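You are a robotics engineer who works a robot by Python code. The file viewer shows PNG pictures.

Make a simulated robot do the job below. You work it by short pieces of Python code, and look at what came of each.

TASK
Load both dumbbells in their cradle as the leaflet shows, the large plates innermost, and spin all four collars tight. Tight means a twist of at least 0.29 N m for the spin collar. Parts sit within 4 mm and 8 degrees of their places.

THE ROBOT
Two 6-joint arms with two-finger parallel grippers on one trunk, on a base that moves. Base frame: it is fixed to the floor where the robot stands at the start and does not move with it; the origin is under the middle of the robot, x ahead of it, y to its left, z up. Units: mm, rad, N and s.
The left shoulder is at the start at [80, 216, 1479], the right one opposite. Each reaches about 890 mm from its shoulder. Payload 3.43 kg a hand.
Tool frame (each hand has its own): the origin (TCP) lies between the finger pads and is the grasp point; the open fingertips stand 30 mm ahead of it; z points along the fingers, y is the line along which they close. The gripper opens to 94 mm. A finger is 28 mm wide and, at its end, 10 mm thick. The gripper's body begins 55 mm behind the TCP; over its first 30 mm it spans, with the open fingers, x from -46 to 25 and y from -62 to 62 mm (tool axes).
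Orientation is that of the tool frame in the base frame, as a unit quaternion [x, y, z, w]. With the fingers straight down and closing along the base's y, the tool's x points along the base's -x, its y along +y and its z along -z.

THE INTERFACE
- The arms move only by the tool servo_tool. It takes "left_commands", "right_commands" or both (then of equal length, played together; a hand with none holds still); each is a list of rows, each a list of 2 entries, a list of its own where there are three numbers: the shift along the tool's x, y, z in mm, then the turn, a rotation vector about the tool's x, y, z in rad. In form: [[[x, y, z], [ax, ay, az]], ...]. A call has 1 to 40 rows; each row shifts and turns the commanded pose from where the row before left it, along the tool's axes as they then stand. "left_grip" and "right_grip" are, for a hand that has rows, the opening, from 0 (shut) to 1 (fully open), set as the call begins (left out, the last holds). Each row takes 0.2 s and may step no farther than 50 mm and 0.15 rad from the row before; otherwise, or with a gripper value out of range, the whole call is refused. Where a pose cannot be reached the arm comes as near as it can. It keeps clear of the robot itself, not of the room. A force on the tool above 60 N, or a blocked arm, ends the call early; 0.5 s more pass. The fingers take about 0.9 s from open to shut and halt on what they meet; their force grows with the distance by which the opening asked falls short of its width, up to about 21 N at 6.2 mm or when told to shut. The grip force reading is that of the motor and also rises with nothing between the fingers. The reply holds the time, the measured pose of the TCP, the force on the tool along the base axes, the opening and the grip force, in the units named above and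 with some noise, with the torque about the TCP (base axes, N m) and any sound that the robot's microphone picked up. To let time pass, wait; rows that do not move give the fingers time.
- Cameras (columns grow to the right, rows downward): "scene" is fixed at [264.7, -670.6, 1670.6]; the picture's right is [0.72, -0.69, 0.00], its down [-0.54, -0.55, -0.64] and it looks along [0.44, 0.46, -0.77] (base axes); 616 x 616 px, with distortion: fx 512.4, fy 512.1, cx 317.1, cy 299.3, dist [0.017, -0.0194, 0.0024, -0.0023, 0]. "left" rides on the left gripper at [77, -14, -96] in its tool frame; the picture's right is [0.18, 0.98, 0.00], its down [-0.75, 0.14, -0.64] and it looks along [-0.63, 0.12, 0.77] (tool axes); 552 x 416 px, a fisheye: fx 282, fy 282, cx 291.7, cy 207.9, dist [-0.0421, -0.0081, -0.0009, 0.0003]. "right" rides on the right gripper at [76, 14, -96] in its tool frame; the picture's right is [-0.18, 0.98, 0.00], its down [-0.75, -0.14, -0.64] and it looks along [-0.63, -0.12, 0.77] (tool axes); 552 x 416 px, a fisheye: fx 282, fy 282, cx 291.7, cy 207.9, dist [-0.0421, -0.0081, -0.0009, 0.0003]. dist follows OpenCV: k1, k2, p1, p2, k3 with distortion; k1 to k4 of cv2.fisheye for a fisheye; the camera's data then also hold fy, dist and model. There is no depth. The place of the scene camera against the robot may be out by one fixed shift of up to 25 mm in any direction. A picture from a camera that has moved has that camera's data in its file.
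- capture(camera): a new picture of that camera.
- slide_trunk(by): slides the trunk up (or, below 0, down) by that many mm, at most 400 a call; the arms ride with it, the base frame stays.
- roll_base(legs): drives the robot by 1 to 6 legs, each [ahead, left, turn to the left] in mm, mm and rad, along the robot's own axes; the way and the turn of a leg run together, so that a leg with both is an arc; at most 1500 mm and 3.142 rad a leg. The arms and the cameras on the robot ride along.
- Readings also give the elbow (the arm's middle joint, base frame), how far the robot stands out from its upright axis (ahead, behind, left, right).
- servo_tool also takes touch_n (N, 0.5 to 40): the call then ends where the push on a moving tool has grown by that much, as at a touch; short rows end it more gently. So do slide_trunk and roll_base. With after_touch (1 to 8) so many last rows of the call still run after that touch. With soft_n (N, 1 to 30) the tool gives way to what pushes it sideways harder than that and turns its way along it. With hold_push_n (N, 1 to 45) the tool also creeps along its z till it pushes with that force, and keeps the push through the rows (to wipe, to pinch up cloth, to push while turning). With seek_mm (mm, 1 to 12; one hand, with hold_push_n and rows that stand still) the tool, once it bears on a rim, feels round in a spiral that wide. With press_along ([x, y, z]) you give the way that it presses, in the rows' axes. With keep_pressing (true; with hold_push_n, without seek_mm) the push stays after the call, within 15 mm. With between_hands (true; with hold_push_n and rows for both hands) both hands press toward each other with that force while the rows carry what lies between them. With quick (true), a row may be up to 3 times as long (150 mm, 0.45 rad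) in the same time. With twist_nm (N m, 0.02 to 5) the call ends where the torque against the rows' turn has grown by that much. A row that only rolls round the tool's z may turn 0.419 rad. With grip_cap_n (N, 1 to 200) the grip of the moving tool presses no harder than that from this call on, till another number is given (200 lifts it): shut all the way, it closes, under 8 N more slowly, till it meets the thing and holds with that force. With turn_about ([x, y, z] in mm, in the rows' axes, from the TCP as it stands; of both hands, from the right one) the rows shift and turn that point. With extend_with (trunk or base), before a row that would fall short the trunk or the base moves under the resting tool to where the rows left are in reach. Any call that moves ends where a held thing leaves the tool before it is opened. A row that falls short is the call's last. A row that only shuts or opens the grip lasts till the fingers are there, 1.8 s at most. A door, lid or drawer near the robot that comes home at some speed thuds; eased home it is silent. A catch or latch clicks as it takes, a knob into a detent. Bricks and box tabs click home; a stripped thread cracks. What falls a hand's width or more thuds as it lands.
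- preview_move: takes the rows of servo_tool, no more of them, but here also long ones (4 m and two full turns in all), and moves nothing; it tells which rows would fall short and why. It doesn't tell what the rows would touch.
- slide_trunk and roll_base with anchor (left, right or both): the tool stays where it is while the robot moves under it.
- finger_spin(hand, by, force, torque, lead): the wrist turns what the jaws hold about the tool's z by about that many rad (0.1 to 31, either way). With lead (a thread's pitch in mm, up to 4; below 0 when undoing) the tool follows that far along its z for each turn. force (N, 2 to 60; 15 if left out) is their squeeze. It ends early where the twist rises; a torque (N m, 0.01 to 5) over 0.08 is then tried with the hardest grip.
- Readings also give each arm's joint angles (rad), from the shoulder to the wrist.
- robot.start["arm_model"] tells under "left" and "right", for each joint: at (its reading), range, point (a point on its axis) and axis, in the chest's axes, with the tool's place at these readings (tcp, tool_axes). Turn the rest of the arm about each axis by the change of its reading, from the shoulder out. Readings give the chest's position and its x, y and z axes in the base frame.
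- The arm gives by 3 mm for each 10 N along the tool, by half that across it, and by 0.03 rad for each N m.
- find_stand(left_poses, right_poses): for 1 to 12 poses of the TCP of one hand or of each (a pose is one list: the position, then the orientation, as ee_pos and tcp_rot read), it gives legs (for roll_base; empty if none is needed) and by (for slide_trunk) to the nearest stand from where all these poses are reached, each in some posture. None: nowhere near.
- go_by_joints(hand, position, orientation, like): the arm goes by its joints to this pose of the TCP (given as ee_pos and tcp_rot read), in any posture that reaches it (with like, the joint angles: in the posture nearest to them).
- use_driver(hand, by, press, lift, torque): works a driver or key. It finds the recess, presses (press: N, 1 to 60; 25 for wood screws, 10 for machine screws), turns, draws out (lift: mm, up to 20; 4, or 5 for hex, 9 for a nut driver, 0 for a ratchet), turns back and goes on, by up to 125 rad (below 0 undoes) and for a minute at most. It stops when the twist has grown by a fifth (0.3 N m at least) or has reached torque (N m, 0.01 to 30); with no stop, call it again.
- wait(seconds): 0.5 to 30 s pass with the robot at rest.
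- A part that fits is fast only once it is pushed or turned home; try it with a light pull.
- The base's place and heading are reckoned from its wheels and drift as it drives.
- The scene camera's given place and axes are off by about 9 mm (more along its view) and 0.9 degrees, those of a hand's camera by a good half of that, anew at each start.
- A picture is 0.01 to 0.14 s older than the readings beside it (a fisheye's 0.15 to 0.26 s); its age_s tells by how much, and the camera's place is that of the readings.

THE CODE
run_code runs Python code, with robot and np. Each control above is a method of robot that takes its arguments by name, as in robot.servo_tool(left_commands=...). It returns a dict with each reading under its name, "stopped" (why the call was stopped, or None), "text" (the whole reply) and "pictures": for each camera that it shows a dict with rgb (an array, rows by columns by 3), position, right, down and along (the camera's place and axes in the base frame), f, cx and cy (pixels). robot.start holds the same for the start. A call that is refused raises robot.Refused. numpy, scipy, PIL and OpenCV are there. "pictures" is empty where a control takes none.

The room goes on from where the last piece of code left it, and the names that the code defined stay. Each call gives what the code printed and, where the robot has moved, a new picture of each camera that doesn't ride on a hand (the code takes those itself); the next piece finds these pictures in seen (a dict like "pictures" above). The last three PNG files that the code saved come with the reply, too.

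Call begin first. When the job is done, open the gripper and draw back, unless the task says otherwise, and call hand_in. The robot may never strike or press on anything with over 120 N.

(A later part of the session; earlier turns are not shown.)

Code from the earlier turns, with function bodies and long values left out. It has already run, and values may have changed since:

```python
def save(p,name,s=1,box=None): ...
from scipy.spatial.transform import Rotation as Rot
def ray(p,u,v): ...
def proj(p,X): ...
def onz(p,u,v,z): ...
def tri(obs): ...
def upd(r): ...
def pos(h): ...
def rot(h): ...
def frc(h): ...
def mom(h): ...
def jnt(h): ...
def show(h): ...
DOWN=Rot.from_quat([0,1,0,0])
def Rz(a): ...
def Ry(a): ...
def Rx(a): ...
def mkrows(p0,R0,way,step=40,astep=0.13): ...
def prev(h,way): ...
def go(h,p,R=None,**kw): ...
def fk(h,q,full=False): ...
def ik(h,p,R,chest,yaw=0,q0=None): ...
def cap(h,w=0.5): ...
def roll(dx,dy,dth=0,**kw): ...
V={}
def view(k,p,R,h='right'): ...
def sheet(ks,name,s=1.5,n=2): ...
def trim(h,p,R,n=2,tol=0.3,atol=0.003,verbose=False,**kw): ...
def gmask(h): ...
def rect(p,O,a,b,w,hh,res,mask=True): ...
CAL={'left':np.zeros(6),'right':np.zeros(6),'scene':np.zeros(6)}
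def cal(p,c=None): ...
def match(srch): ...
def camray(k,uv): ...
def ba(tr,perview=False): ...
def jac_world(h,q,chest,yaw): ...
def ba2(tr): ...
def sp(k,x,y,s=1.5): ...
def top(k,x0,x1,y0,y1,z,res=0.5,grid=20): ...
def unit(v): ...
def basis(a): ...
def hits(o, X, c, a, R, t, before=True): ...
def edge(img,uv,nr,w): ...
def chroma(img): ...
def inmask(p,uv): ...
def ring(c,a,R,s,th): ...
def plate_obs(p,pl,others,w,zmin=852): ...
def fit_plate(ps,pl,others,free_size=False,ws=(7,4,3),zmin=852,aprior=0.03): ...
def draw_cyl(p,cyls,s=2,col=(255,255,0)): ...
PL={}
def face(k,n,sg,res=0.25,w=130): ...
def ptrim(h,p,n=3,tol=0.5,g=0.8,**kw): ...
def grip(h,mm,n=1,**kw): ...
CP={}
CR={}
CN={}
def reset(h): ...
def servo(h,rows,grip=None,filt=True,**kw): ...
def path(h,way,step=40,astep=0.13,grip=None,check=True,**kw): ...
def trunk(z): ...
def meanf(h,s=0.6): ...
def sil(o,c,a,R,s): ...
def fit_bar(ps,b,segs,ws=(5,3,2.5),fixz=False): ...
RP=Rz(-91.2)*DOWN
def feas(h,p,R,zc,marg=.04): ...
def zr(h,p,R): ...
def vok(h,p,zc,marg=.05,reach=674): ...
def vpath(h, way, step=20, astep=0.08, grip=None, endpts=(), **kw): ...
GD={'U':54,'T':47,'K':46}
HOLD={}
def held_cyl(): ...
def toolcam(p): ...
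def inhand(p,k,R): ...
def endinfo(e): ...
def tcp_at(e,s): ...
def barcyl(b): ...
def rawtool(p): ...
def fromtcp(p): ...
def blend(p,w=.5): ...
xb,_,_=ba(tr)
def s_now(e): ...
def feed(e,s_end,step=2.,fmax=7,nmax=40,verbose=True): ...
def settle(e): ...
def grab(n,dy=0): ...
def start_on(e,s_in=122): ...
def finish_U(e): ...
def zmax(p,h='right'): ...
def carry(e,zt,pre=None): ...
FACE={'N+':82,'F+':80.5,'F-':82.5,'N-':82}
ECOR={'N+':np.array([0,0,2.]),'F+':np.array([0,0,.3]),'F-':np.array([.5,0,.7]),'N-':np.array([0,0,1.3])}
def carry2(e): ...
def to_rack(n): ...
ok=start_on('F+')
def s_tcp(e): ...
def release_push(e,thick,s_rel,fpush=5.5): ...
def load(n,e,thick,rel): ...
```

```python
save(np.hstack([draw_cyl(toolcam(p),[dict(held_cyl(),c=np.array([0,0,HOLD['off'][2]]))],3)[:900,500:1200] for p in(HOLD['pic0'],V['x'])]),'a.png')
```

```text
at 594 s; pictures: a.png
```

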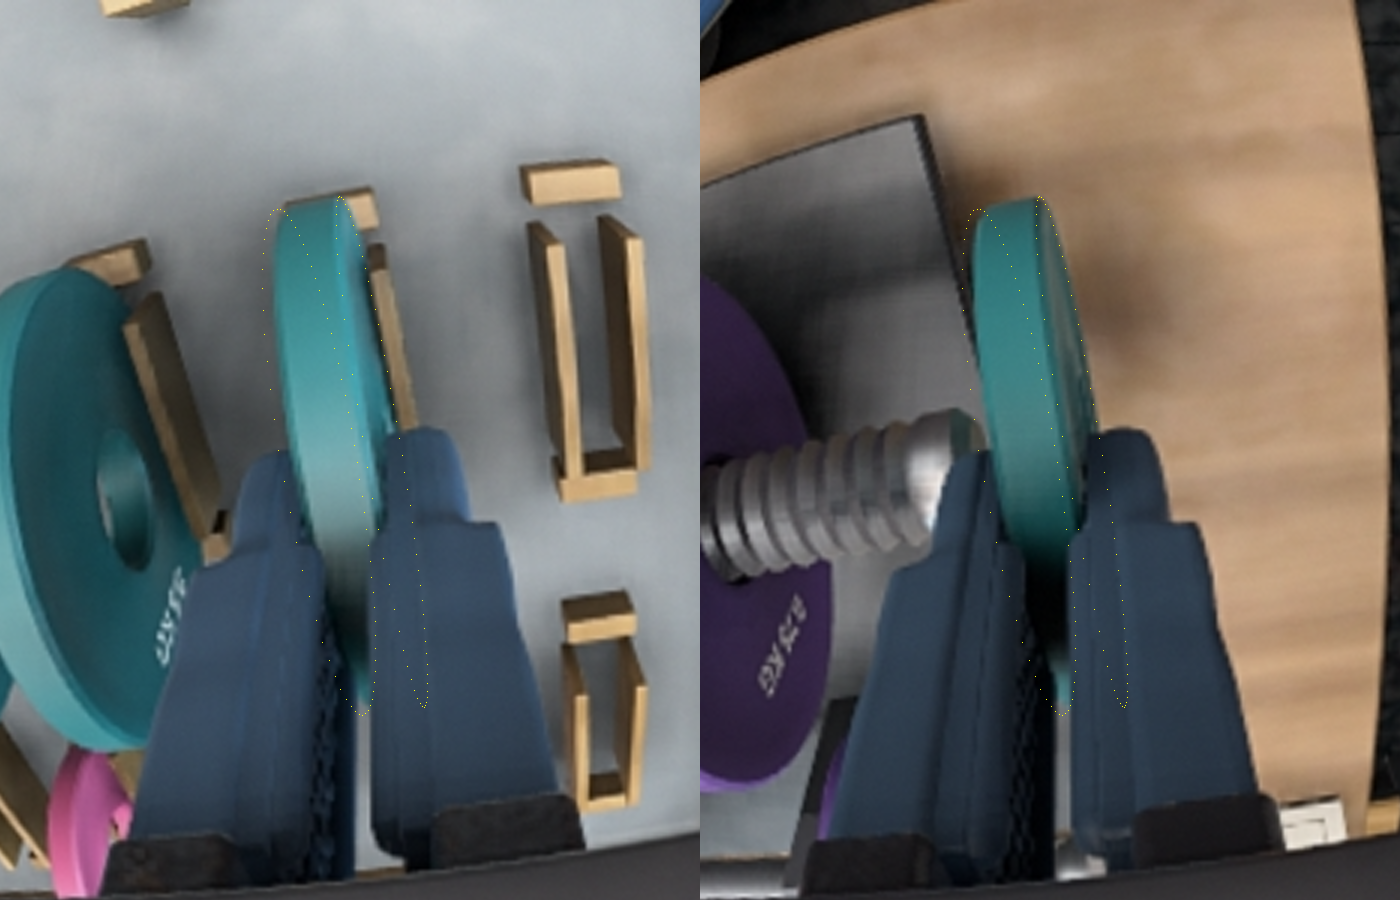

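```python
GD['T']=53;GD['K']=48
XB={'T':0.1,'K':0.}
def carry2(e):
    HOLD['cor']=ECOR[e].copy();xn=HOLD['ih']['x_near']+XB[HOLD['k']]
    if abs(xn-HOLD['off'][0])<2.5: HOLD['off'][0]=(HOLD['off'][0]+2*xn)/3 if HOLD['k']=='T' else (HOLD['off'][0]+xn)/2
    else: raise RuntimeError('in-hand place differs')
    c,a,RE=endinfo(e);t=tcp_at(e,137.5+8+10);p=CP['right']
    way=[([*p[:2],1010],RP),([p[0],-300,1010],RP)]
    if e[1]=='+':
        way+=[([800,-170,1045],RE),([800,-70,1066],RE),([795,-10,1076],RE)]
        if e[0]=='N': way+=[([700,105,1074],RE),([670,t[1]+3,1072],RE),([t[0],t[1]+3,1030],RE)]
        else: way+=[([760,110,1076],RE),([t[0],t[1]+3,1076],RE)]
        way+=[(t,RE)]
    else: way+=[([(t[0]+min(p[0],800))/2,-190,995],RE),([t[0],-120,975],RE),(t,RE)]
    vpath('right',way,endpts=[tcp_at(e,100),tcp_at(e,100)+[0,0,45]]);show('right')
    for d in(1.5,-1.5): go('right',t+a*d,RE,check=False)
    V['x']=cap('right');ih=inhand(V['x'],HOLD['k'],HOLD['R']);print(ih['x_near'],s_now(e))
    assert abs(ih['x_near']-HOLD['ih']['x_near'])<1.2
def release_push(e,thick,s_rel,fpush=5.5):
    c,a,RE=endinfo(e)
    ok=feed(e,s_rel+3,step=3,verbose=False,fmax=4);ok=ok and feed(e,s_rel,step=1.5,verbose=False,fmax=3);print(ok,s_now(e),HOLD['cor']);assert ok
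    settle(e);s0=s_now(e)[0];op=19;grip('right',op);show('right')
    r=go('right',CP['right']+[0,0,36],RE,step=8,touch_n=4);assert not r['stopped']
    CN['right']=1
    HOLD['rel']=cap('right')
    zc=ECOR[e][2];s1=s0+thick/2+op/2+10+5
    P=lambda s,r: c+a*s+[0,0,r+zc]
    go('right',P(s1,87),RE,step=15)
    r=go('right',P(s1,48.5),RE,step=5,touch_n=3);assert not r['stopped']
    s_home=FACE[e]+thick+op/2+10
    r=go('right',P(s_home+4,48.5),RE,step=2,touch_n=fpush);print('push',s_tcp(e),s_home,meanf('right'))
    for i in range(14):
        f=meanf('right',0.5)
        if f@a>fpush: break
        go('right',CP['right']-a*1.0,RE,check=False,filt=False)
    sface=s_tcp(e)-op/2-10;print('home: face',round(sface,1),'expected',FACE[e]+thick,'F',f)
    HOLD['pushpic']=cap('right',0)
    go('right',CP['right']+a*6,RE,check=False,filt=False)
    go('right',CP['right']+[0,0,45],RE,step=15)
    go('right',c+a*FACE[e]+[0,-15,100],RE,step=20)
    V['after'+e]=cap('right');save(V['after'+e],'a.png',4,(170,0,400,230))
    return sface
e='N+';HOLD['off'][0]=0.1
go('right',tcp_at(e,152),endinfo(e)[2]);print(s_now(e))
ok=start_on(e,122);print(ok,HOLD['cor']);assert ok
sf=release_push(e,11,FACE[e]+26);FACE[e]=(FACE[e]+11+sf)/2
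```

```text
(np.float64(151.1), array([0.9, 0.9]))
STOPPED stopped in row 11 (right hand): the force on the tool changed by as much as was asked; the commanded pose now lies on the row's line, as far along as the tool got
140.0 [0.7 1.2] Fa -0.0 [-1.1  0.6]
138.1 [0.8 2.7] Fa 0.3 [-2.4  0.3]
134.5 [0.5 0.5] Fa 0.2 [-0.2  0.3]
133.0 [-0.3  0.3] Fa 0.3 [0.7 0.2]
133.0 [0.8 2. ] Fa 0.0 [-0.6  0.2]
129.2 [-0.5  1.6] Fa 0.1 [-0.1  0. ]
127.4 [0.6 2.1] Fa 0.1 [ 0.  -0.2]
126.0 [-0.8  0.5] Fa 0.3 [-0.1 -0. ]
123.7 [-0.1  1.8] Fa 0.1 [-0.  -0.2]
123.0 [-0.4  1.2] Fa -0.1 [-0.1  0. ]
120.5 [0.5 1.4] Fa -0.1 [ 0.  -0.1]
True [-1.227  0.     2.   ]
True (np.float64(107.8), array([-0.6,  2.4])) [-1.227  0.     2.   ]
settled (np.float64(106.7), array([0.4, 2. ])) [-0.61 -0.07 -2.19]
t=616.9 right p [601.9 174.3 951.7] z [ 0.004  0.008 -1.   ] y [0.022 1.    0.008] F [ 0.3 -0.1 -0.6] M [0.   0.01 0.02] gap 19.1 gf 0.1 stop None
push 116.80351056386169 112.5 [0.14 2.42 1.69]
home: face 91.7 expected 93 F [-0.29  6.48 -1.92]
at 637 s; pictures: scene, a.png
```

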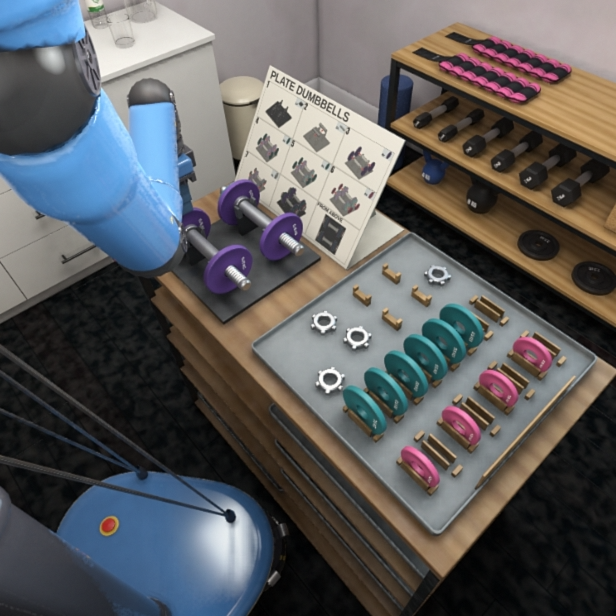

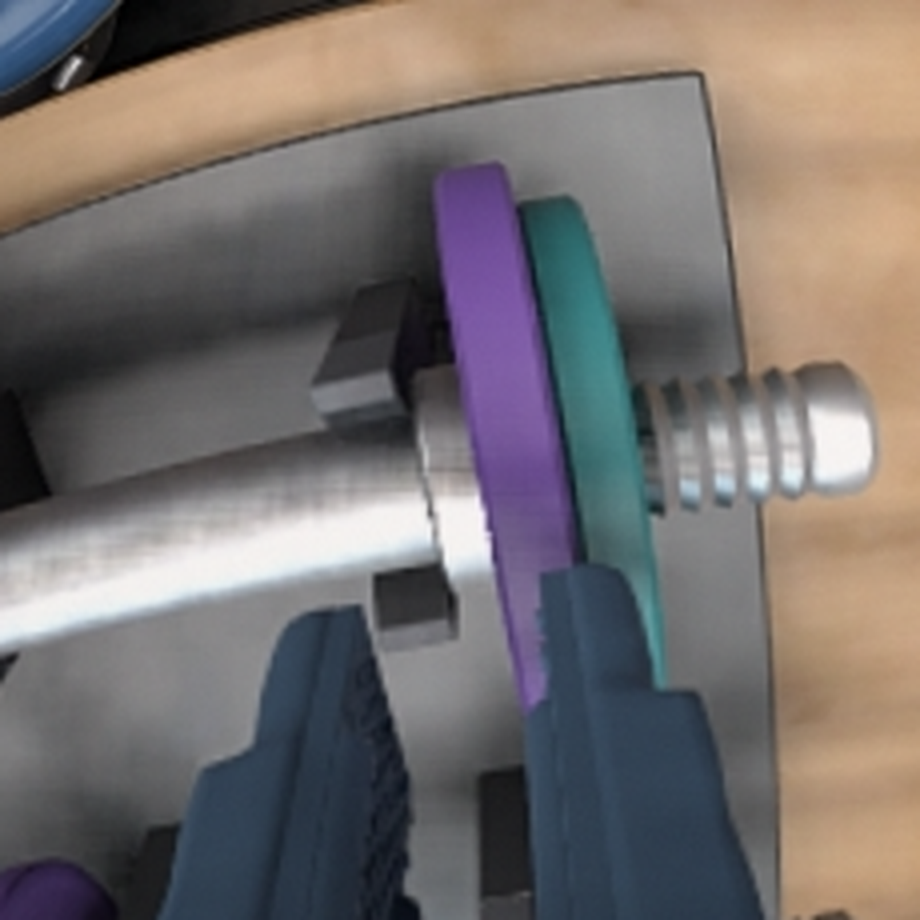

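```python
ECOR['N+']=np.array([-.3,0,1.8])
load('T0','N-',11,25);save(V['afterN-'],'b.png',4,(170,0,400,230))
load('T1','F-',11,25)
```

```text
t=644.5 right p [ 580.9 -408.6  984.3] z [ 0.001 -0.001 -1.   ] y [ 1.    -0.017  0.001] F [-0.1 -0.4 -0.5] M [0.02 0.01 0.04] gap 32.5 gf 0.0 stop None
t=650.9 right p [ 579.3 -407.2  925.3] z [ 0.  0. -1.] y [ 1.    -0.023  0.   ] F [ 1.4 -0.3  0.1] M [-0.02 -0.1   0.02] gap 10.3 gf 20.8 stop None
F [ 1.33 -0.16 -0.09] off [-0.088 -0.036 52.887]
lifted F [ 0.21 -0.11 -4.79] [ 0.02  0.03 -0.01] 10.3
{'x_bis': np.float64(1.77), 'x_near': np.float64(-0.03), 'free': array([-0.95, 58.35]), 'Rz': np.float64(45.73)}
  off by [ -16.031 -287.448   54.213]
t=654.5 right p [ 579.3 -376.4 1010.4] z [-0.003  0.    -1.   ] y [ 1.    -0.025 -0.003] F [ 0.2  0.7 -4.9] M [-0.02  0.02  0.01] gap 10.3 gf 20.6 stop None
  off by [ -15.893 -286.449   54.013]
  off by [ -16.168 -288.948   54.113]
-0.17 (np.float64(443.5), array([-9. , 55.3]))
Traceback (most recent call last):
  File "code52", line 4, in load
    to_rack(n);grab(n);carry2(e);ok=start_on(e,max(122,FACE[e]+rel+2));print('on',ok,HOLD['cor'])
                                    ~~~~~~~~^^^^^^^^^^^^^^^^^^^^^^^^^^
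  File "code45", line 20, in start_on
    r=go('right',tcp_at(e,s_in),RE,step=1.5,touch_n=3,filt=False)
  File "code3", line 45, in go
    def go(h,p,R=None,**kw): return path(h,[(p,R)],**kw)
                                    ~~~~^^^^^^^^^^^^^^^^
  File "code24", line 21, in path
    if not t.startswith('every row is in reach'): raise RuntimeError(t)
                                                  ^^^^^^^^^^^^^^^^^^^^^
RuntimeError: right hand would fall short: row 1, 2, 3, 4, 5, 6, 7, 8 (row 1: the arm would meet the robot's body; short by 40.0 mm and 0.209 rad; another posture of the arm reaches the last pose; with extend_with the robot looks for a place from which the rows are in reach)
at 656 s; pictures: scene
```

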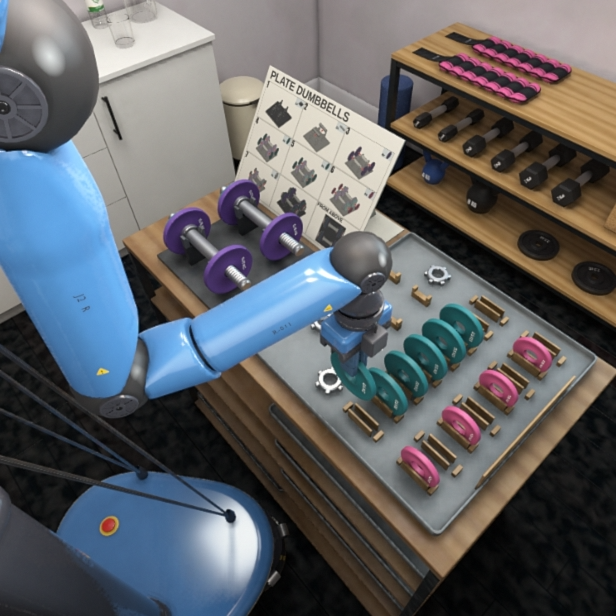

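```python
import inspect
_servo0=servo
def servo(h,rows,grip=None,filt=True,**kw):
    a={h+'_commands':rows}
    if grip is not None:a[h+'_grip']=grip
    r=upd(robot.servo_tool(**a,**kw))
    if r['stopped'] or any(k in kw for k in('soft_n','hold_push_n','turn_about','extend_with')): reset(h);return r
    mv=0
    for s,t in rows:
        CP[h]=CP[h]+CR[h].apply(s);CR[h]=CR[h]*Rot.from_rotvec(t);mv+=np.linalg.norm(s)+100*np.linalg.norm(t)
    d=pos(h)-CP[h]
    if np.linalg.norm(d)>6:
        print('  off by',d);reset(h)
        if np.linalg.norm(d)>12: raise RuntimeError('fell short: '+r['text'][:300])
    elif mv>0 and filt:
        CN[h]+=1;k=max(1/CN[h],0.25);CP[h]=CP[h]+k*d;CR[h]=CR[h]*Rot.from_rotvec(k*(CR[h].inv()*rot(h)).as_rotvec())
    return r
e='N-';c,a,RE=endinfo(e);t=tcp_at(e,155.5)
way=[([606,-376,1012],RP),([610,-340,1012],RP),([680,-320,1010],RP),([660,-190,995],RE),([t[0],-120,975],RE),(t,RE)]
prev('right',way)
path('right',way,step=20,astep=.08);show('right')
for d in(1.5,-1.5): go('right',t+a*d,RE,check=False)
V['x']=cap('right');ih=inhand(V['x'],HOLD['k'],HOLD['R']);print(ih['x_near'],s_now(e))
ok=start_on(e,122);print(ok,HOLD['cor']);assert ok
sf=release_push(e,11,FACE[e]+25);FACE[e]=(FACE[e]+11+sf)/2
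```

```text
every row is in reach
t=663.1 right p [595.5 -90.2 956.3] z [ 0.002  0.004 -1.   ] y [0.024 1.    0.004] F [-0.6 -0.1 -4.4] M [-0.03 -0.01 -0.03] gap 10.3 gf 20.9 stop None
0.01 (np.float64(155.6), array([0.6, 1.9]))
123.1 [-1.1  0.8] Fa 0.2 [-0.1  0. ]
121.1 [0.1 0. ] Fa 0.3 [0.1 0.4]
True [0.  0.  1.3]
True (np.float64(106.0), array([1. , 0.1])) [0.298 0.    1.3  ]
settled (np.float64(105.4), array([-0.4, -1. ])) [1.   1.04 0.71]
t=681.7 right p [596.5 -39.6 954.9] z [ 0.     0.004 -1.   ] y [0.024 1.    0.004] F [ 0.1 -1.2 -0.6] M [ 0.03 -0.02  0.01] gap 19.3 gf 0.1 stop None
push 118.24150698386084 112.5 [ 0.34 -1.87  0.81]
home: face 91.8 expected 93 F [-0.62 -5.7   3.37]
at 703 s; pictures: scene, a.png
```

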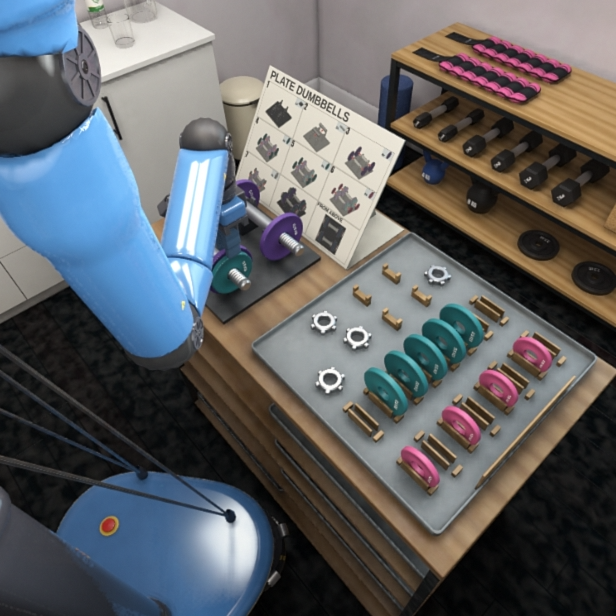

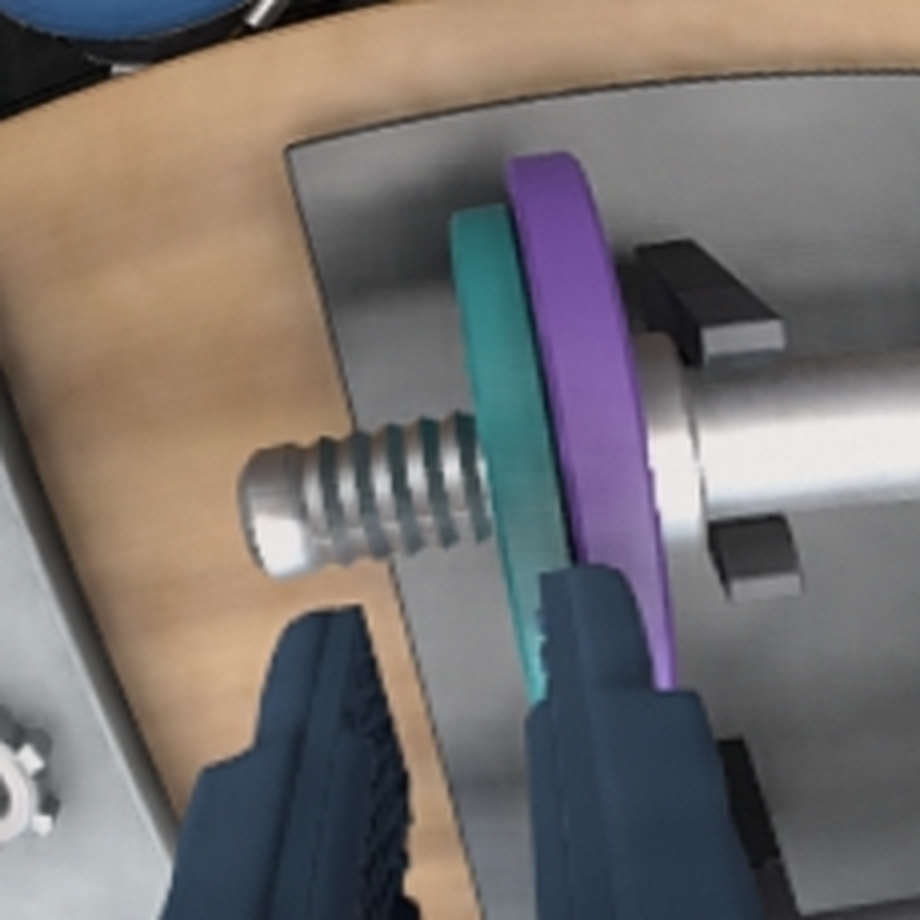

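```python
load('T1','F-',10.3,25)
```

```text
t=707.8 right p [ 631.6 -407.3  986.6] z [-0.    -0.003 -1.   ] y [ 1.    -0.016  0.   ] F [ 0.8 -0.4  0.3] M [ 0.01 -0.01  0.03] gap 32.5 gf 0.1 stop None
t=714.2 right p [ 632.5 -407.7  924.5] z [-0.    -0.003 -1.   ] y [ 1.   -0.02  0.  ] F [-0.5  0.5  0.3] M [ 0.01 -0.02 -0.01] gap 10.5 gf 20.8 stop None
F [ 0.14 -0.04  0.01] off [-0.175 -0.858 52.351]
lifted F [-0.5   0.38 -5.03] [ 0.02 -0.02 -0.02] 10.5
{'x_bis': np.float64(-2.87), 'x_near': np.float64(-0.01), 'free': array([ 1.32, 44.48]), 'Rz': np.float64(50.32)}
t=724.9 right p [735.6 -90.  954.6] z [-0.    -0.002 -1.   ] y [ 0.018  1.    -0.002] F [ 0.6 -0.3 -5.3] M [-0.03 -0.01 -0.01] gap 10.5 gf 21.4 stop None
0.01 (np.float64(154.2), array([-0.3,  0.3]))
STOPPED stopped in row 14 (right hand): the force on the tool changed by as much as was asked; the commanded pose now lies on the row's line, as far along as the tool got
134.0 [0.1 0.3] Fa -0.2 [ 0.5 -0.9]
132.4 [-0.6  0.3] Fa 0.2 [0.5 0. ]
130.5 [ 0.4 -0.1] Fa -0.1 [-0.   0.1]
128.1 [-0.3  0. ] Fa -0.0 [-0.4 -0.1]
127.9 [-0.   0.5] Fa 0.1 [-0.   0.2]
124.9 [-1.4  0.1] Fa -0.3 [ 0.2 -0.3]
123.8 [-0.5 -0.7] Fa 0.0 [0.9 0.4]
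121.7 [-0.2 -0.1] Fa -0.1 [-0.2  0.3]
on True [0.826 0.    0.392]
True (np.float64(107.0), array([0.4, 0. ])) [0.826 0.    0.392]
settled (np.float64(107.3), array([0.5, 0. ])) [ 0.16  0.83 -1.07]
t=747.3 right p [737.1 -42.5 954.3] z [-0.004 -0.002 -1.   ] y [ 0.026  1.    -0.002] F [ 0.1 -1.   0.3] M [-0.03  0.03  0.01] gap 18.8 gf 0.0 stop None
push 116.58631135213848 112.3 [-0.14 -1.9   0.68]
home: face 93.7 expected 92.8 F [ 0.41 -6.23  1.85]
{'N+': 92.34743919993474, 'F+': 91.3, 'F-': 93.26480346619377, 'N-': 92.40261735274166}
at 766 s; pictures: scene, a.png
```

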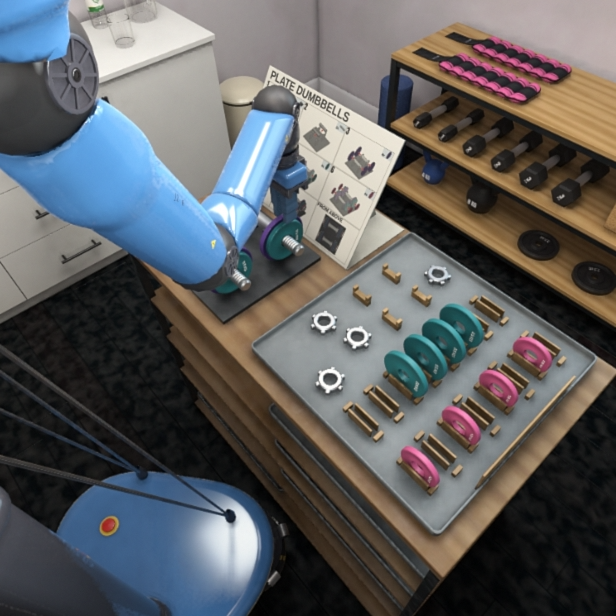

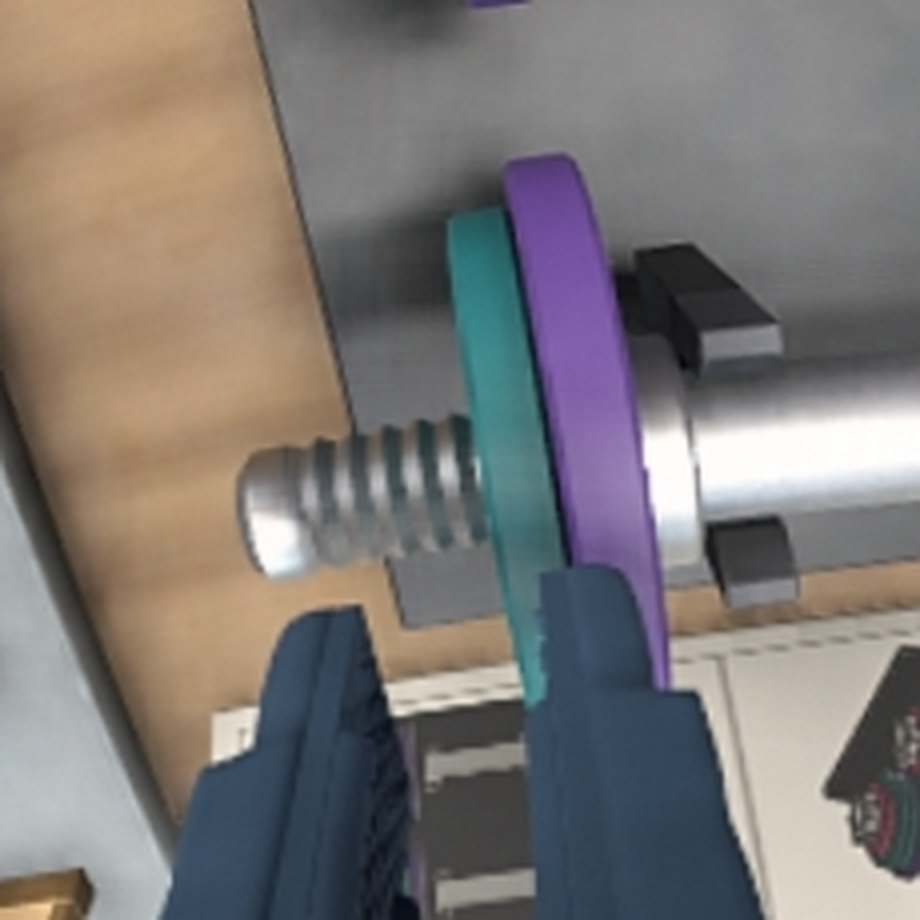

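```python
ECOR['F-']=np.array([.6,0,.3]);ECOR['N-']=np.array([0,0,1.])
load('T5','F+',10.3,24);save(V['afterF+'],'b.png',4,(170,0,400,230))
load('T4','N+',10.3,24)
```

```text
t=771.6 right p [ 839.3 -412.9  984.9] z [-0.001  0.004 -1.   ] y [ 1.    -0.017 -0.001] F [-0.7  0.2 -0.2] M [-0.04  0.01 -0.04] gap 32.5 gf 0.2 stop None
t=778.0 right p [ 840.8 -412.8  924.5] z [ 0.  0. -1.] y [ 1.    -0.023  0.   ] F [ 0.2 -0.6  1.2] M [ 0.02 -0.01 -0.01] gap 10.3 gf 20.7 stop None
F [ 0.24 -0.21  1.55] off [ 0.282 -0.544 52.287]
lifted F [ 0.17  0.23 -4.82] [ 0.   -0.02 -0.01] 10.3
{'x_bis': np.float64(-0.4), 'x_near': np.float64(0.28), 'free': array([ 0.61, 50.33]), 'Rz': np.float64(48.17)}
t=796.4 right p [741.6 220.4 953.4] z [ 0.004 -0.    -1.   ] y [0.02 1.   0.  ] F [ 0.4  0.2 -5.9] M [-0.01  0.01  0.01] gap 10.3 gf 21.0 stop None
0.28 (np.float64(153.6), array([0.4, 0.2]))
123.2 [ 0.4 -0.6] Fa 0.5 [-0.2 -0. ]
123.1 [-0.4  0.3] Fa -0.3 [ 0.3 -0.5]
120.1 [ 0.  -0.8] Fa -0.2 [ 0.1 -0.4]
on True [0.  0.  0.3]
True (np.float64(115.0), array([ 0.1, -0.5])) [0.  0.  0.3]
settled (np.float64(114.1), array([-0.3, -0.5])) [ 0.93 -0.23 -1.55]
t=812.6 right p [740.4 179.8 952.6] z [ 0.006 -0.    -1.   ] y [0.02 1.   0.  ] F [0.5 0.5 0. ] M [-0.01 -0.02 -0.02] gap 19.6 gf 0.1 stop None
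push 125.50250545590667 121.1 [-0.43  2.    0.9 ]
home: face 102.2 expected 101.6 F [ 2.76  5.91 -1.1 ]
{'N+': 92.34743919993474, 'F+': 101.89429703706062, 'F-': 93.26480346619377, 'N-': 92.40261735274166}
t=839.9 right p [ 786.4 -412.3  983.2] z [ 0.  0. -1.] y [ 1.   -0.02  0.  ] F [ 0.9  0.1 -0.1] M [-0.01  0.01  0.01] gap 31.5 gf 0.1 stop None
t=846.1 right p [ 787.4 -411.1  925.9] z [ 0.001 -0.001 -1.   ] y [ 1.    -0.02   0.001] F [ 1.5  0.7 -0.5] M [ 0.04 -0.07  0.01] gap 10.4 gf 20.8 stop None
F [ 0.99  0.56 -0.12] off [-0.097  0.102 53.188]
lifted F [ 0.18 -0.06 -4.8 ] [-0.03 -0.01  0.02] 10.4
{'x_bis': np.float64(2.49), 'x_near': np.float64(-1.0), 'free': array([-2.91, 64.19]), 'Rz': np.float64(44.07)}
t=861.5 right p [604.8 222.6 960.8] z [-0.002  0.002 -1.   ] y [0.024 1.    0.002] F [ 0.2  0.1 -4.4] M [0.01 0.01 0.  ] gap 10.4 gf 20.8 stop None
-1.02 (np.float64(155.0), array([0.7, 3.7]))
STOPPED stopped in row 13 (right hand): the force on the tool changed by as much as was asked; the commanded pose now lies on the row's line, as far along as the tool got
140.3 [0.  3.1] Fa 1.7 [ 0.1 -2. ]
140.9 [0.5 2.4] Fa 4.5 [-0.1 -2.4]
136.4 [-0.9  1.7] Fa -0.3 [ 0.2 -2.2]
134.6 [0.5 1. ] Fa 0.2 [-0.1 -0.2]
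132.7 [-0.6  2.2] Fa -0.2 [-0.3  0. ]
131.3 [-0.6  1.4] Fa 0.0 [-0.2 -0. ]
128.1 [0.1 1.1] Fa -0.3 [ 0.  -0.1]
126.1 [-0.   0.6] Fa 0.6 [-0.  0.]
123.9 [0.3 0.7] Fa 0.2 [0.2 0. ]
122.8 [-0.2  0.9] Fa -0.2 [ 0.2 -0.1]
121.3 [-0.4  1.5] Fa -0.0 [ 0.  -0.3]
on True [-0.3    0.    -0.503]
True (np.float64(116.4), array([0. , 1.1])) [-0.3    0.    -0.503]
settled (np.float64(117.6), array([0.2, 1.1])) [ 0.76  0.91 -1.53]
t=883.6 right p [601.7 184.6 953.8] z [-0.002 -0.002 -1.   ] y [ 0.026  1.    -0.002] F [-0.1  0.8  1.1] M [ 0.01  0.   -0.01] gap 19.4 gf 0.1 stop None
push 127.865036259428 122.14743919993474 [1.15 2.12 1.22]
home: face 102.8 expected 102.64743919993474 F [0.29 6.98 0.49]
{'N+': 102.72586559898127, 'F+': 101.89429703706062, 'F-': 93.26480346619377, 'N-': 92.40261735274166}
at 903 s; pictures: scene, b.png, a.png
```

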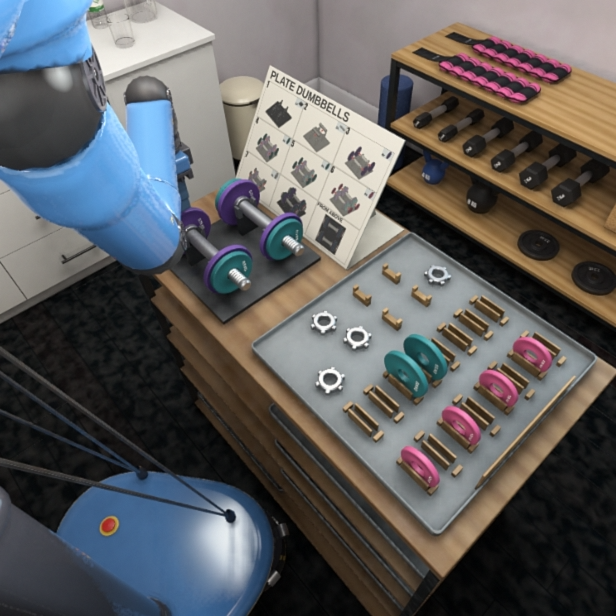

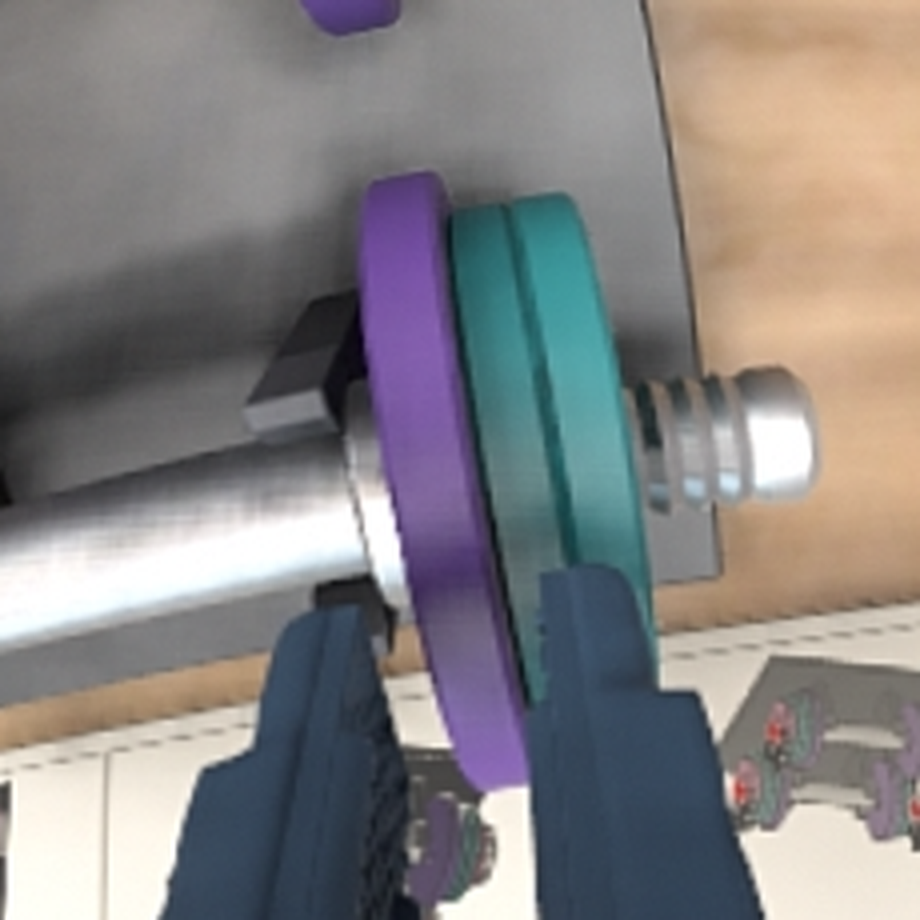

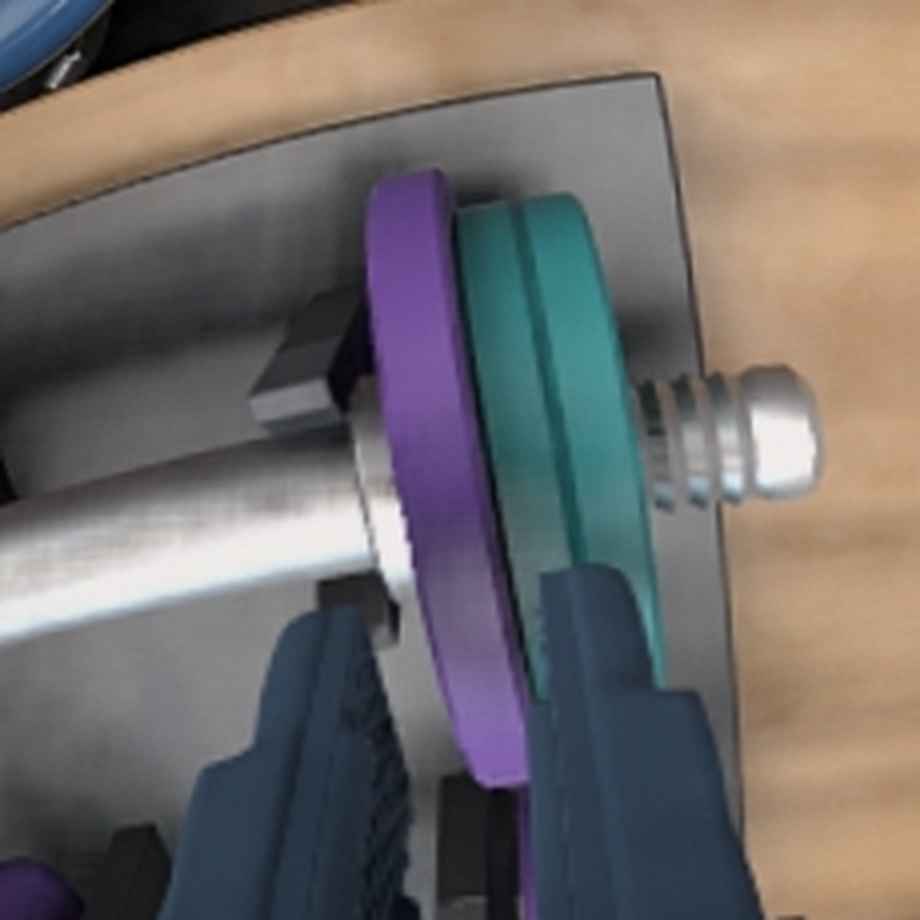

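```python
ECOR['N+']=np.array([-.3,0,1.4])
def load(n,e,thick,rel,fetch=True,**kw):
    if fetch: to_rack(n);grab(n);carry2(e,**kw)
    c,a,RE=endinfo(e);CN['right']=2
    for s in(153,151,152,150): go('right',tcp_at(e,s),RE,check=False)
    print(s_now(e))
    ok=start_on(e,max(122,FACE[e]+rel+2));print('on',ok,HOLD['cor'])
    assert ok
    sf=release_push(e,thick,FACE[e]+rel)
    FACE[e]=(FACE[e]+thick+sf)/2;print(FACE)
load('T2','N-',10.3,24);save(V['afterN-'],'b.png',4,(170,0,400,230))
load('T3','F-',10.3,24)
```

```text
t=909.7 right p [ 684.4 -409.6  986.3] z [ 0.003 -0.003 -1.   ] y [ 1.    -0.02   0.003] F [-0.4  0.3 -0.1] M [ 0.01 -0.04  0.01] gap 32.6 gf 0.0 stop None
t=916.3 right p [ 683.4 -409.5  924.9] z [ 0.     0.003 -1.   ] y [ 1.    -0.017 -0.   ] F [ 0.3 -0.5 -1. ] M [ 0.02 -0.08  0.  ] gap 10.3 gf 20.6 stop None
F [0.91 0.5  0.03] off [-0.025 -0.063 52.588]
lifted F [ 0.08  0.09 -5.11] [0.   0.01 0.  ] 10.3
{'x_bis': np.float64(-0.49), 'x_near': np.float64(0.25), 'free': array([ 0.61, 50.45]), 'Rz': np.float64(48.23)}
t=926.4 right p [595.4 -87.5 954.9] z [-0.    -0.004 -1.   ] y [ 0.028  1.    -0.004] F [ 0.3 -1.  -5.3] M [0.   0.01 0.  ] gap 10.3 gf 21.2 stop None
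0.29 (np.float64(154.9), array([-0.1, -0.4]))
(np.float64(150.2), array([-0.3,  0.9]))
STOPPED stopped in row 10 (right hand): the force on the tool changed by as much as was asked; the commanded pose now lies on the row's line, as far along as the tool got
140.2 [-0.3  0.4] Fa 0.8 [ 0.4 -0.8]
135.9 [ 0.2 -0.6] Fa 0.4 [-0.2 -3.4]
134.7 [-0.3 -0.1] Fa -0.2 [-0.1 -0. ]
133.5 [ 0.7 -0.7] Fa -0.2 [0.  0.4]
131.5 [-0.4  0.1] Fa -0.4 [ 0. -0.]
127.9 [-1.1  0. ] Fa 0.2 [-0.2 -0.1]
125.8 [ 0.4 -1.3] Fa 0.1 [-0.2 -0.3]
124.1 [-1.2 -0.9] Fa 0.0 [-0.1  0. ]
123.2 [ 0.5 -1. ] Fa 0.0 [0.6 0. ]
120.3 [ 0.6 -1.2] Fa -0.0 [0. 0.]
on True [ 0.     0.    -0.456]
True (np.float64(115.1), array([-0.2, -0.1])) [ 0.     0.    -0.456]
settled (np.float64(115.1), array([-0.8, -0.3])) [ 0.77  1.09 -2.17]
t=948.8 right p [594.7 -49.4 951.3] z [ 0.002  0.006 -1.   ] y [0.022 1.    0.006] F [-0.3  0.5  0.1] M [ 0.    0.01 -0.03] gap 19.4 gf 0.2 stop None
push 127.50127597461004 122.20261735274165 [ 0.57 -1.41  1.02]
home: face 103.2 expected 102.70261735274165 F [-0.34 -6.45  1.51]
{'N+': 102.72586559898127, 'F+': 101.89429703706062, 'F-': 93.26480346619377, 'N-': 102.93762700686355}
t=973.0 right p [ 734.  -410.6  986.8] z [-0.001  0.004 -1.   ] y [ 1.    -0.025 -0.001] F [-0.1 -0.2 -0.2] M [0.02 0.03 0.  ] gap 31.5 gf 0.1 stop None
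t=979.7 right p [ 736.1 -410.   927.1] z [ 0.004 -0.001 -1.   ] y [ 1.    -0.017  0.004] F [1.1 0.  0.4] M [-0.03 -0.11  0.04] gap 10.4 gf 21.0 stop None
F [ 0.91  0.12 -0.08] off [-0.224 -0.538 54.074]
lifted F [ 0.06  0.26 -4.82] [ 0.   -0.03 -0.04] 10.4
{'x_bis': np.float64(-0.17), 'x_near': np.float64(-0.29), 'free': array([-0.35, 54.41]), 'Rz': np.float64(47.39)}
t=989.4 right p [734.5 -89.1 953.6] z [-0.002 -0.008 -1.   ] y [ 0.024  1.    -0.008] F [ 0.2  1.  -4.6] M [-0.02  0.02  0.03] gap 10.4 gf 21.1 stop None
-0.32 (np.float64(154.8), array([ 0.7, -1.8]))
(np.float64(150.1), array([ 1.3, -0.1]))
STOPPED stopped in row 8 (right hand): the force on the tool changed by as much as was asked; the commanded pose now lies on the row's line, as far along as the tool got
140.4 [1.  0.2] Fa 0.0 [-0.3  0.8]
137.8 [ 0.8 -0.5] Fa 0.0 [-0.2  0.7]
136.1 [1.4 0.3] Fa -0.1 [ 0.  -0.2]
133.5 [0.  1.1] Fa 0.2 [-0.2  0.1]
132.8 [ 0.9 -0.4] Fa -0.4 [0.3 0.1]
129.7 [1.  1.5] Fa 0.2 [0.3 0.1]
129.1 [1.1 0.7] Fa -0.3 [-0.2  0.1]
126.2 [-0.2  1.1] Fa 0.3 [-0.1 -0.1]
123.0 [1.  0.9] Fa -0.3 [0.2 0.3]
124.0 [0.5 0.6] Fa 0.4 [-0.2  0.5]
120.8 [ 1.2 -0.3] Fa 0.3 [-1.3  0.4]
on True [0.6   0.    0.829]
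True (np.float64(114.0), array([-0.3,  0.3])) [0.207 0.    1.039]
settled (np.float64(115.9), array([-0. , -0.6])) [ 2.07 -0.03  0.51]
t=1014.2 right p [734.7 -52.2 956.3] z [ 0.002  0.006 -1.   ] y [0.026 1.    0.006] F [0.8 0.1 0.4] M [ 0.02 -0.01  0.01] gap 19.7 gf 0.0 stop None
push 126.93944054857253 123.06480346619377 [ 0.9  -1.49  0.82]
home: face 104.7 expected 103.56480346619377 F [-0.38 -5.64  1.31]
{'N+': 102.72586559898127, 'F+': 101.89429703706062, 'F-': 104.14156819112006, 'N-': 102.93762700686355}
at 1032 s; pictures: scene, b.png, a.png
```

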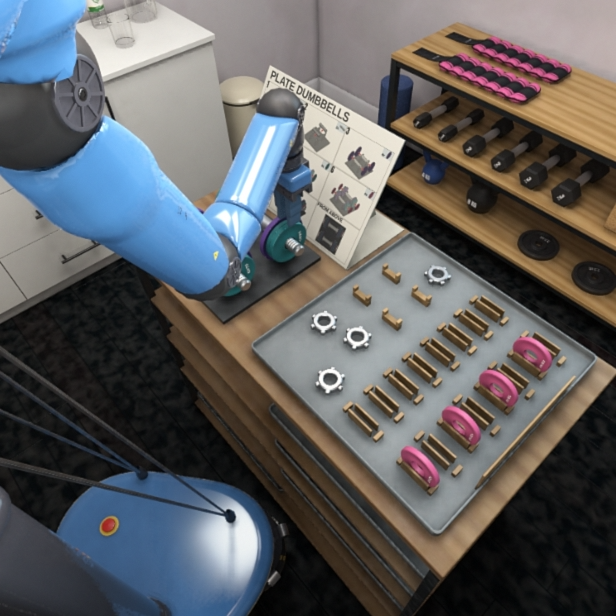

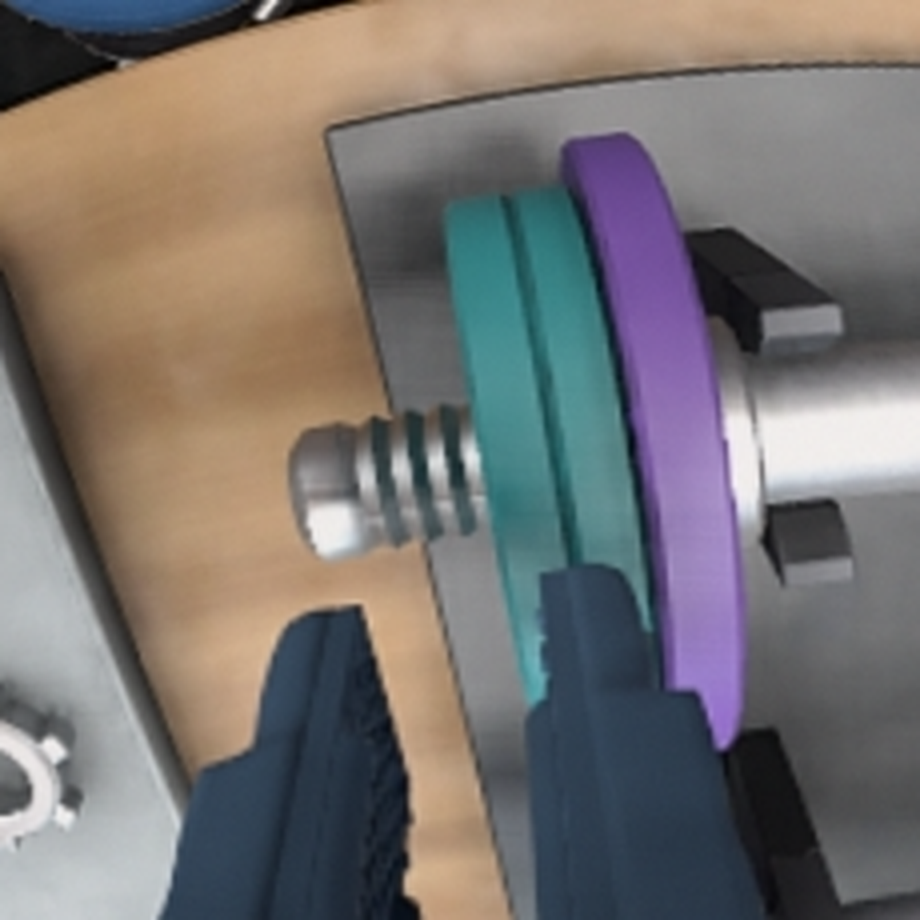

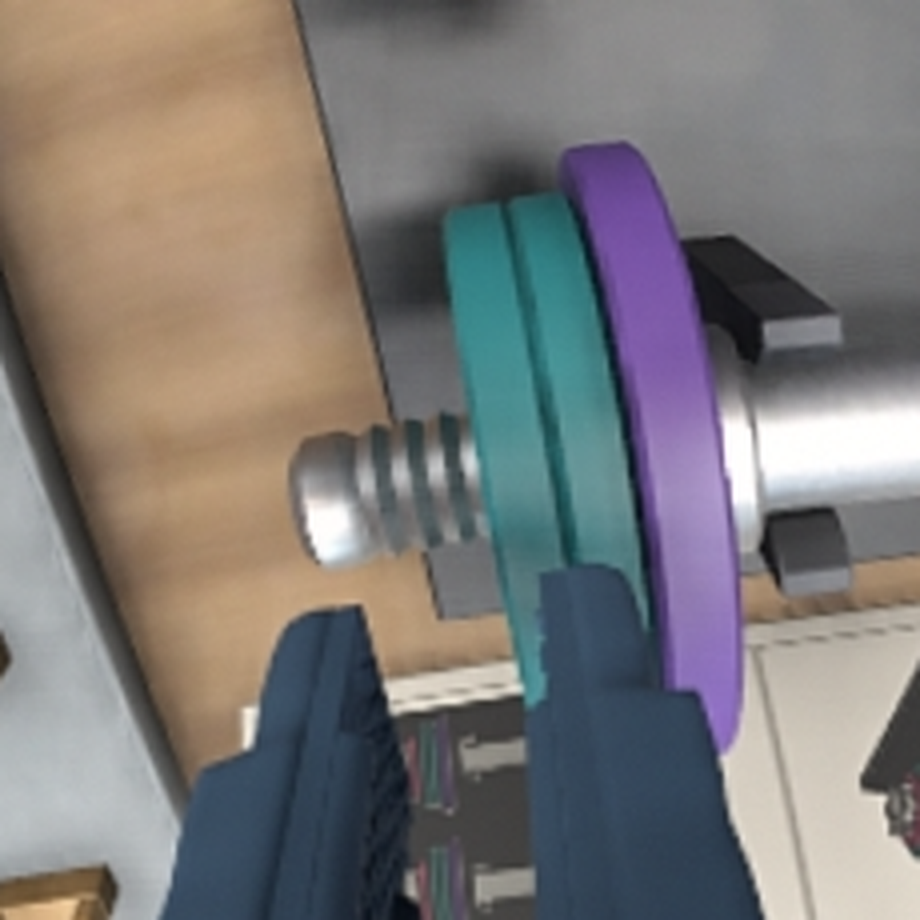

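```python
CAL['left']=xb[:6];CAL['right']=xb[6:12]
_cal0=cal
def calb(p): return cal(blend(p))
def vview(k,p,R,**kw):
    vpath('right',[(p,R)],step=30,astep=.12,**kw);V[k]=cap('right')
vpath('right',[([*CP['right'][:2],1010],None),([740,-150,1010],DOWN)],step=30,grip=1)
vview('c1',[680,-260,960],DOWN)
vview('c2',[680,-260,960],Rz(-90)*DOWN)
vview('k1',[680,-480,980],Rz(-90)*DOWN)
vview('k2',[640,-535,980],DOWN)
vview('k3',[790,-535,980],DOWN)
vview('k4',[840,-480,980],Rz(-90)*DOWN)
vview('c3',[900,-290,980],Rz(-90)*DOWN)
vview('c4',[900,-290,980],DOWN)
for n in('K0','K1','K2','K3'):
    q=dict(PL[n]);r=fit_plate([calb(V[k]) for k in('k1','k2','k3','k4')],q,[PL[m] for m in('K0','K1','K2','K3') if m!=n],True,ws=(4,3,2.5),zmin=855,aprior=.005);print(n,q['c'],PL[n]['c'],q['R'],q['t'],r)
sheet(['c1','c2','c3','c4'],'a.png');sheet(['k1','k2','k3','k4'],'b.png')
```

```text
K0 [ 577.188 -531.238  866.36 ] [ 576.4 -531.6  863.3] 35.83197505032382 4.242895118221613 (3, 104, 0.2896470139819126)
K1 [ 681.413 -533.602  864.38 ] [ 680.8  -533.96  863.3 ] 36.261370171170825 4.803434304056286 (3, 108, 0.22995035074808606)
K2 [ 785.448 -535.576  865.64 ] [ 785.2  -536.32  863.3 ] 35.47561506657071 4.763212907246598 (4, 144, 0.36670728093058436)
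K3 [ 889.659 -537.838  864.297] [ 889.6  -538.68  863.3 ] 36.035145030257105 4.487950537334493 (3, 128, 0.31274696539303465)
at 1057 s; pictures: scene, a.png, b.png
```

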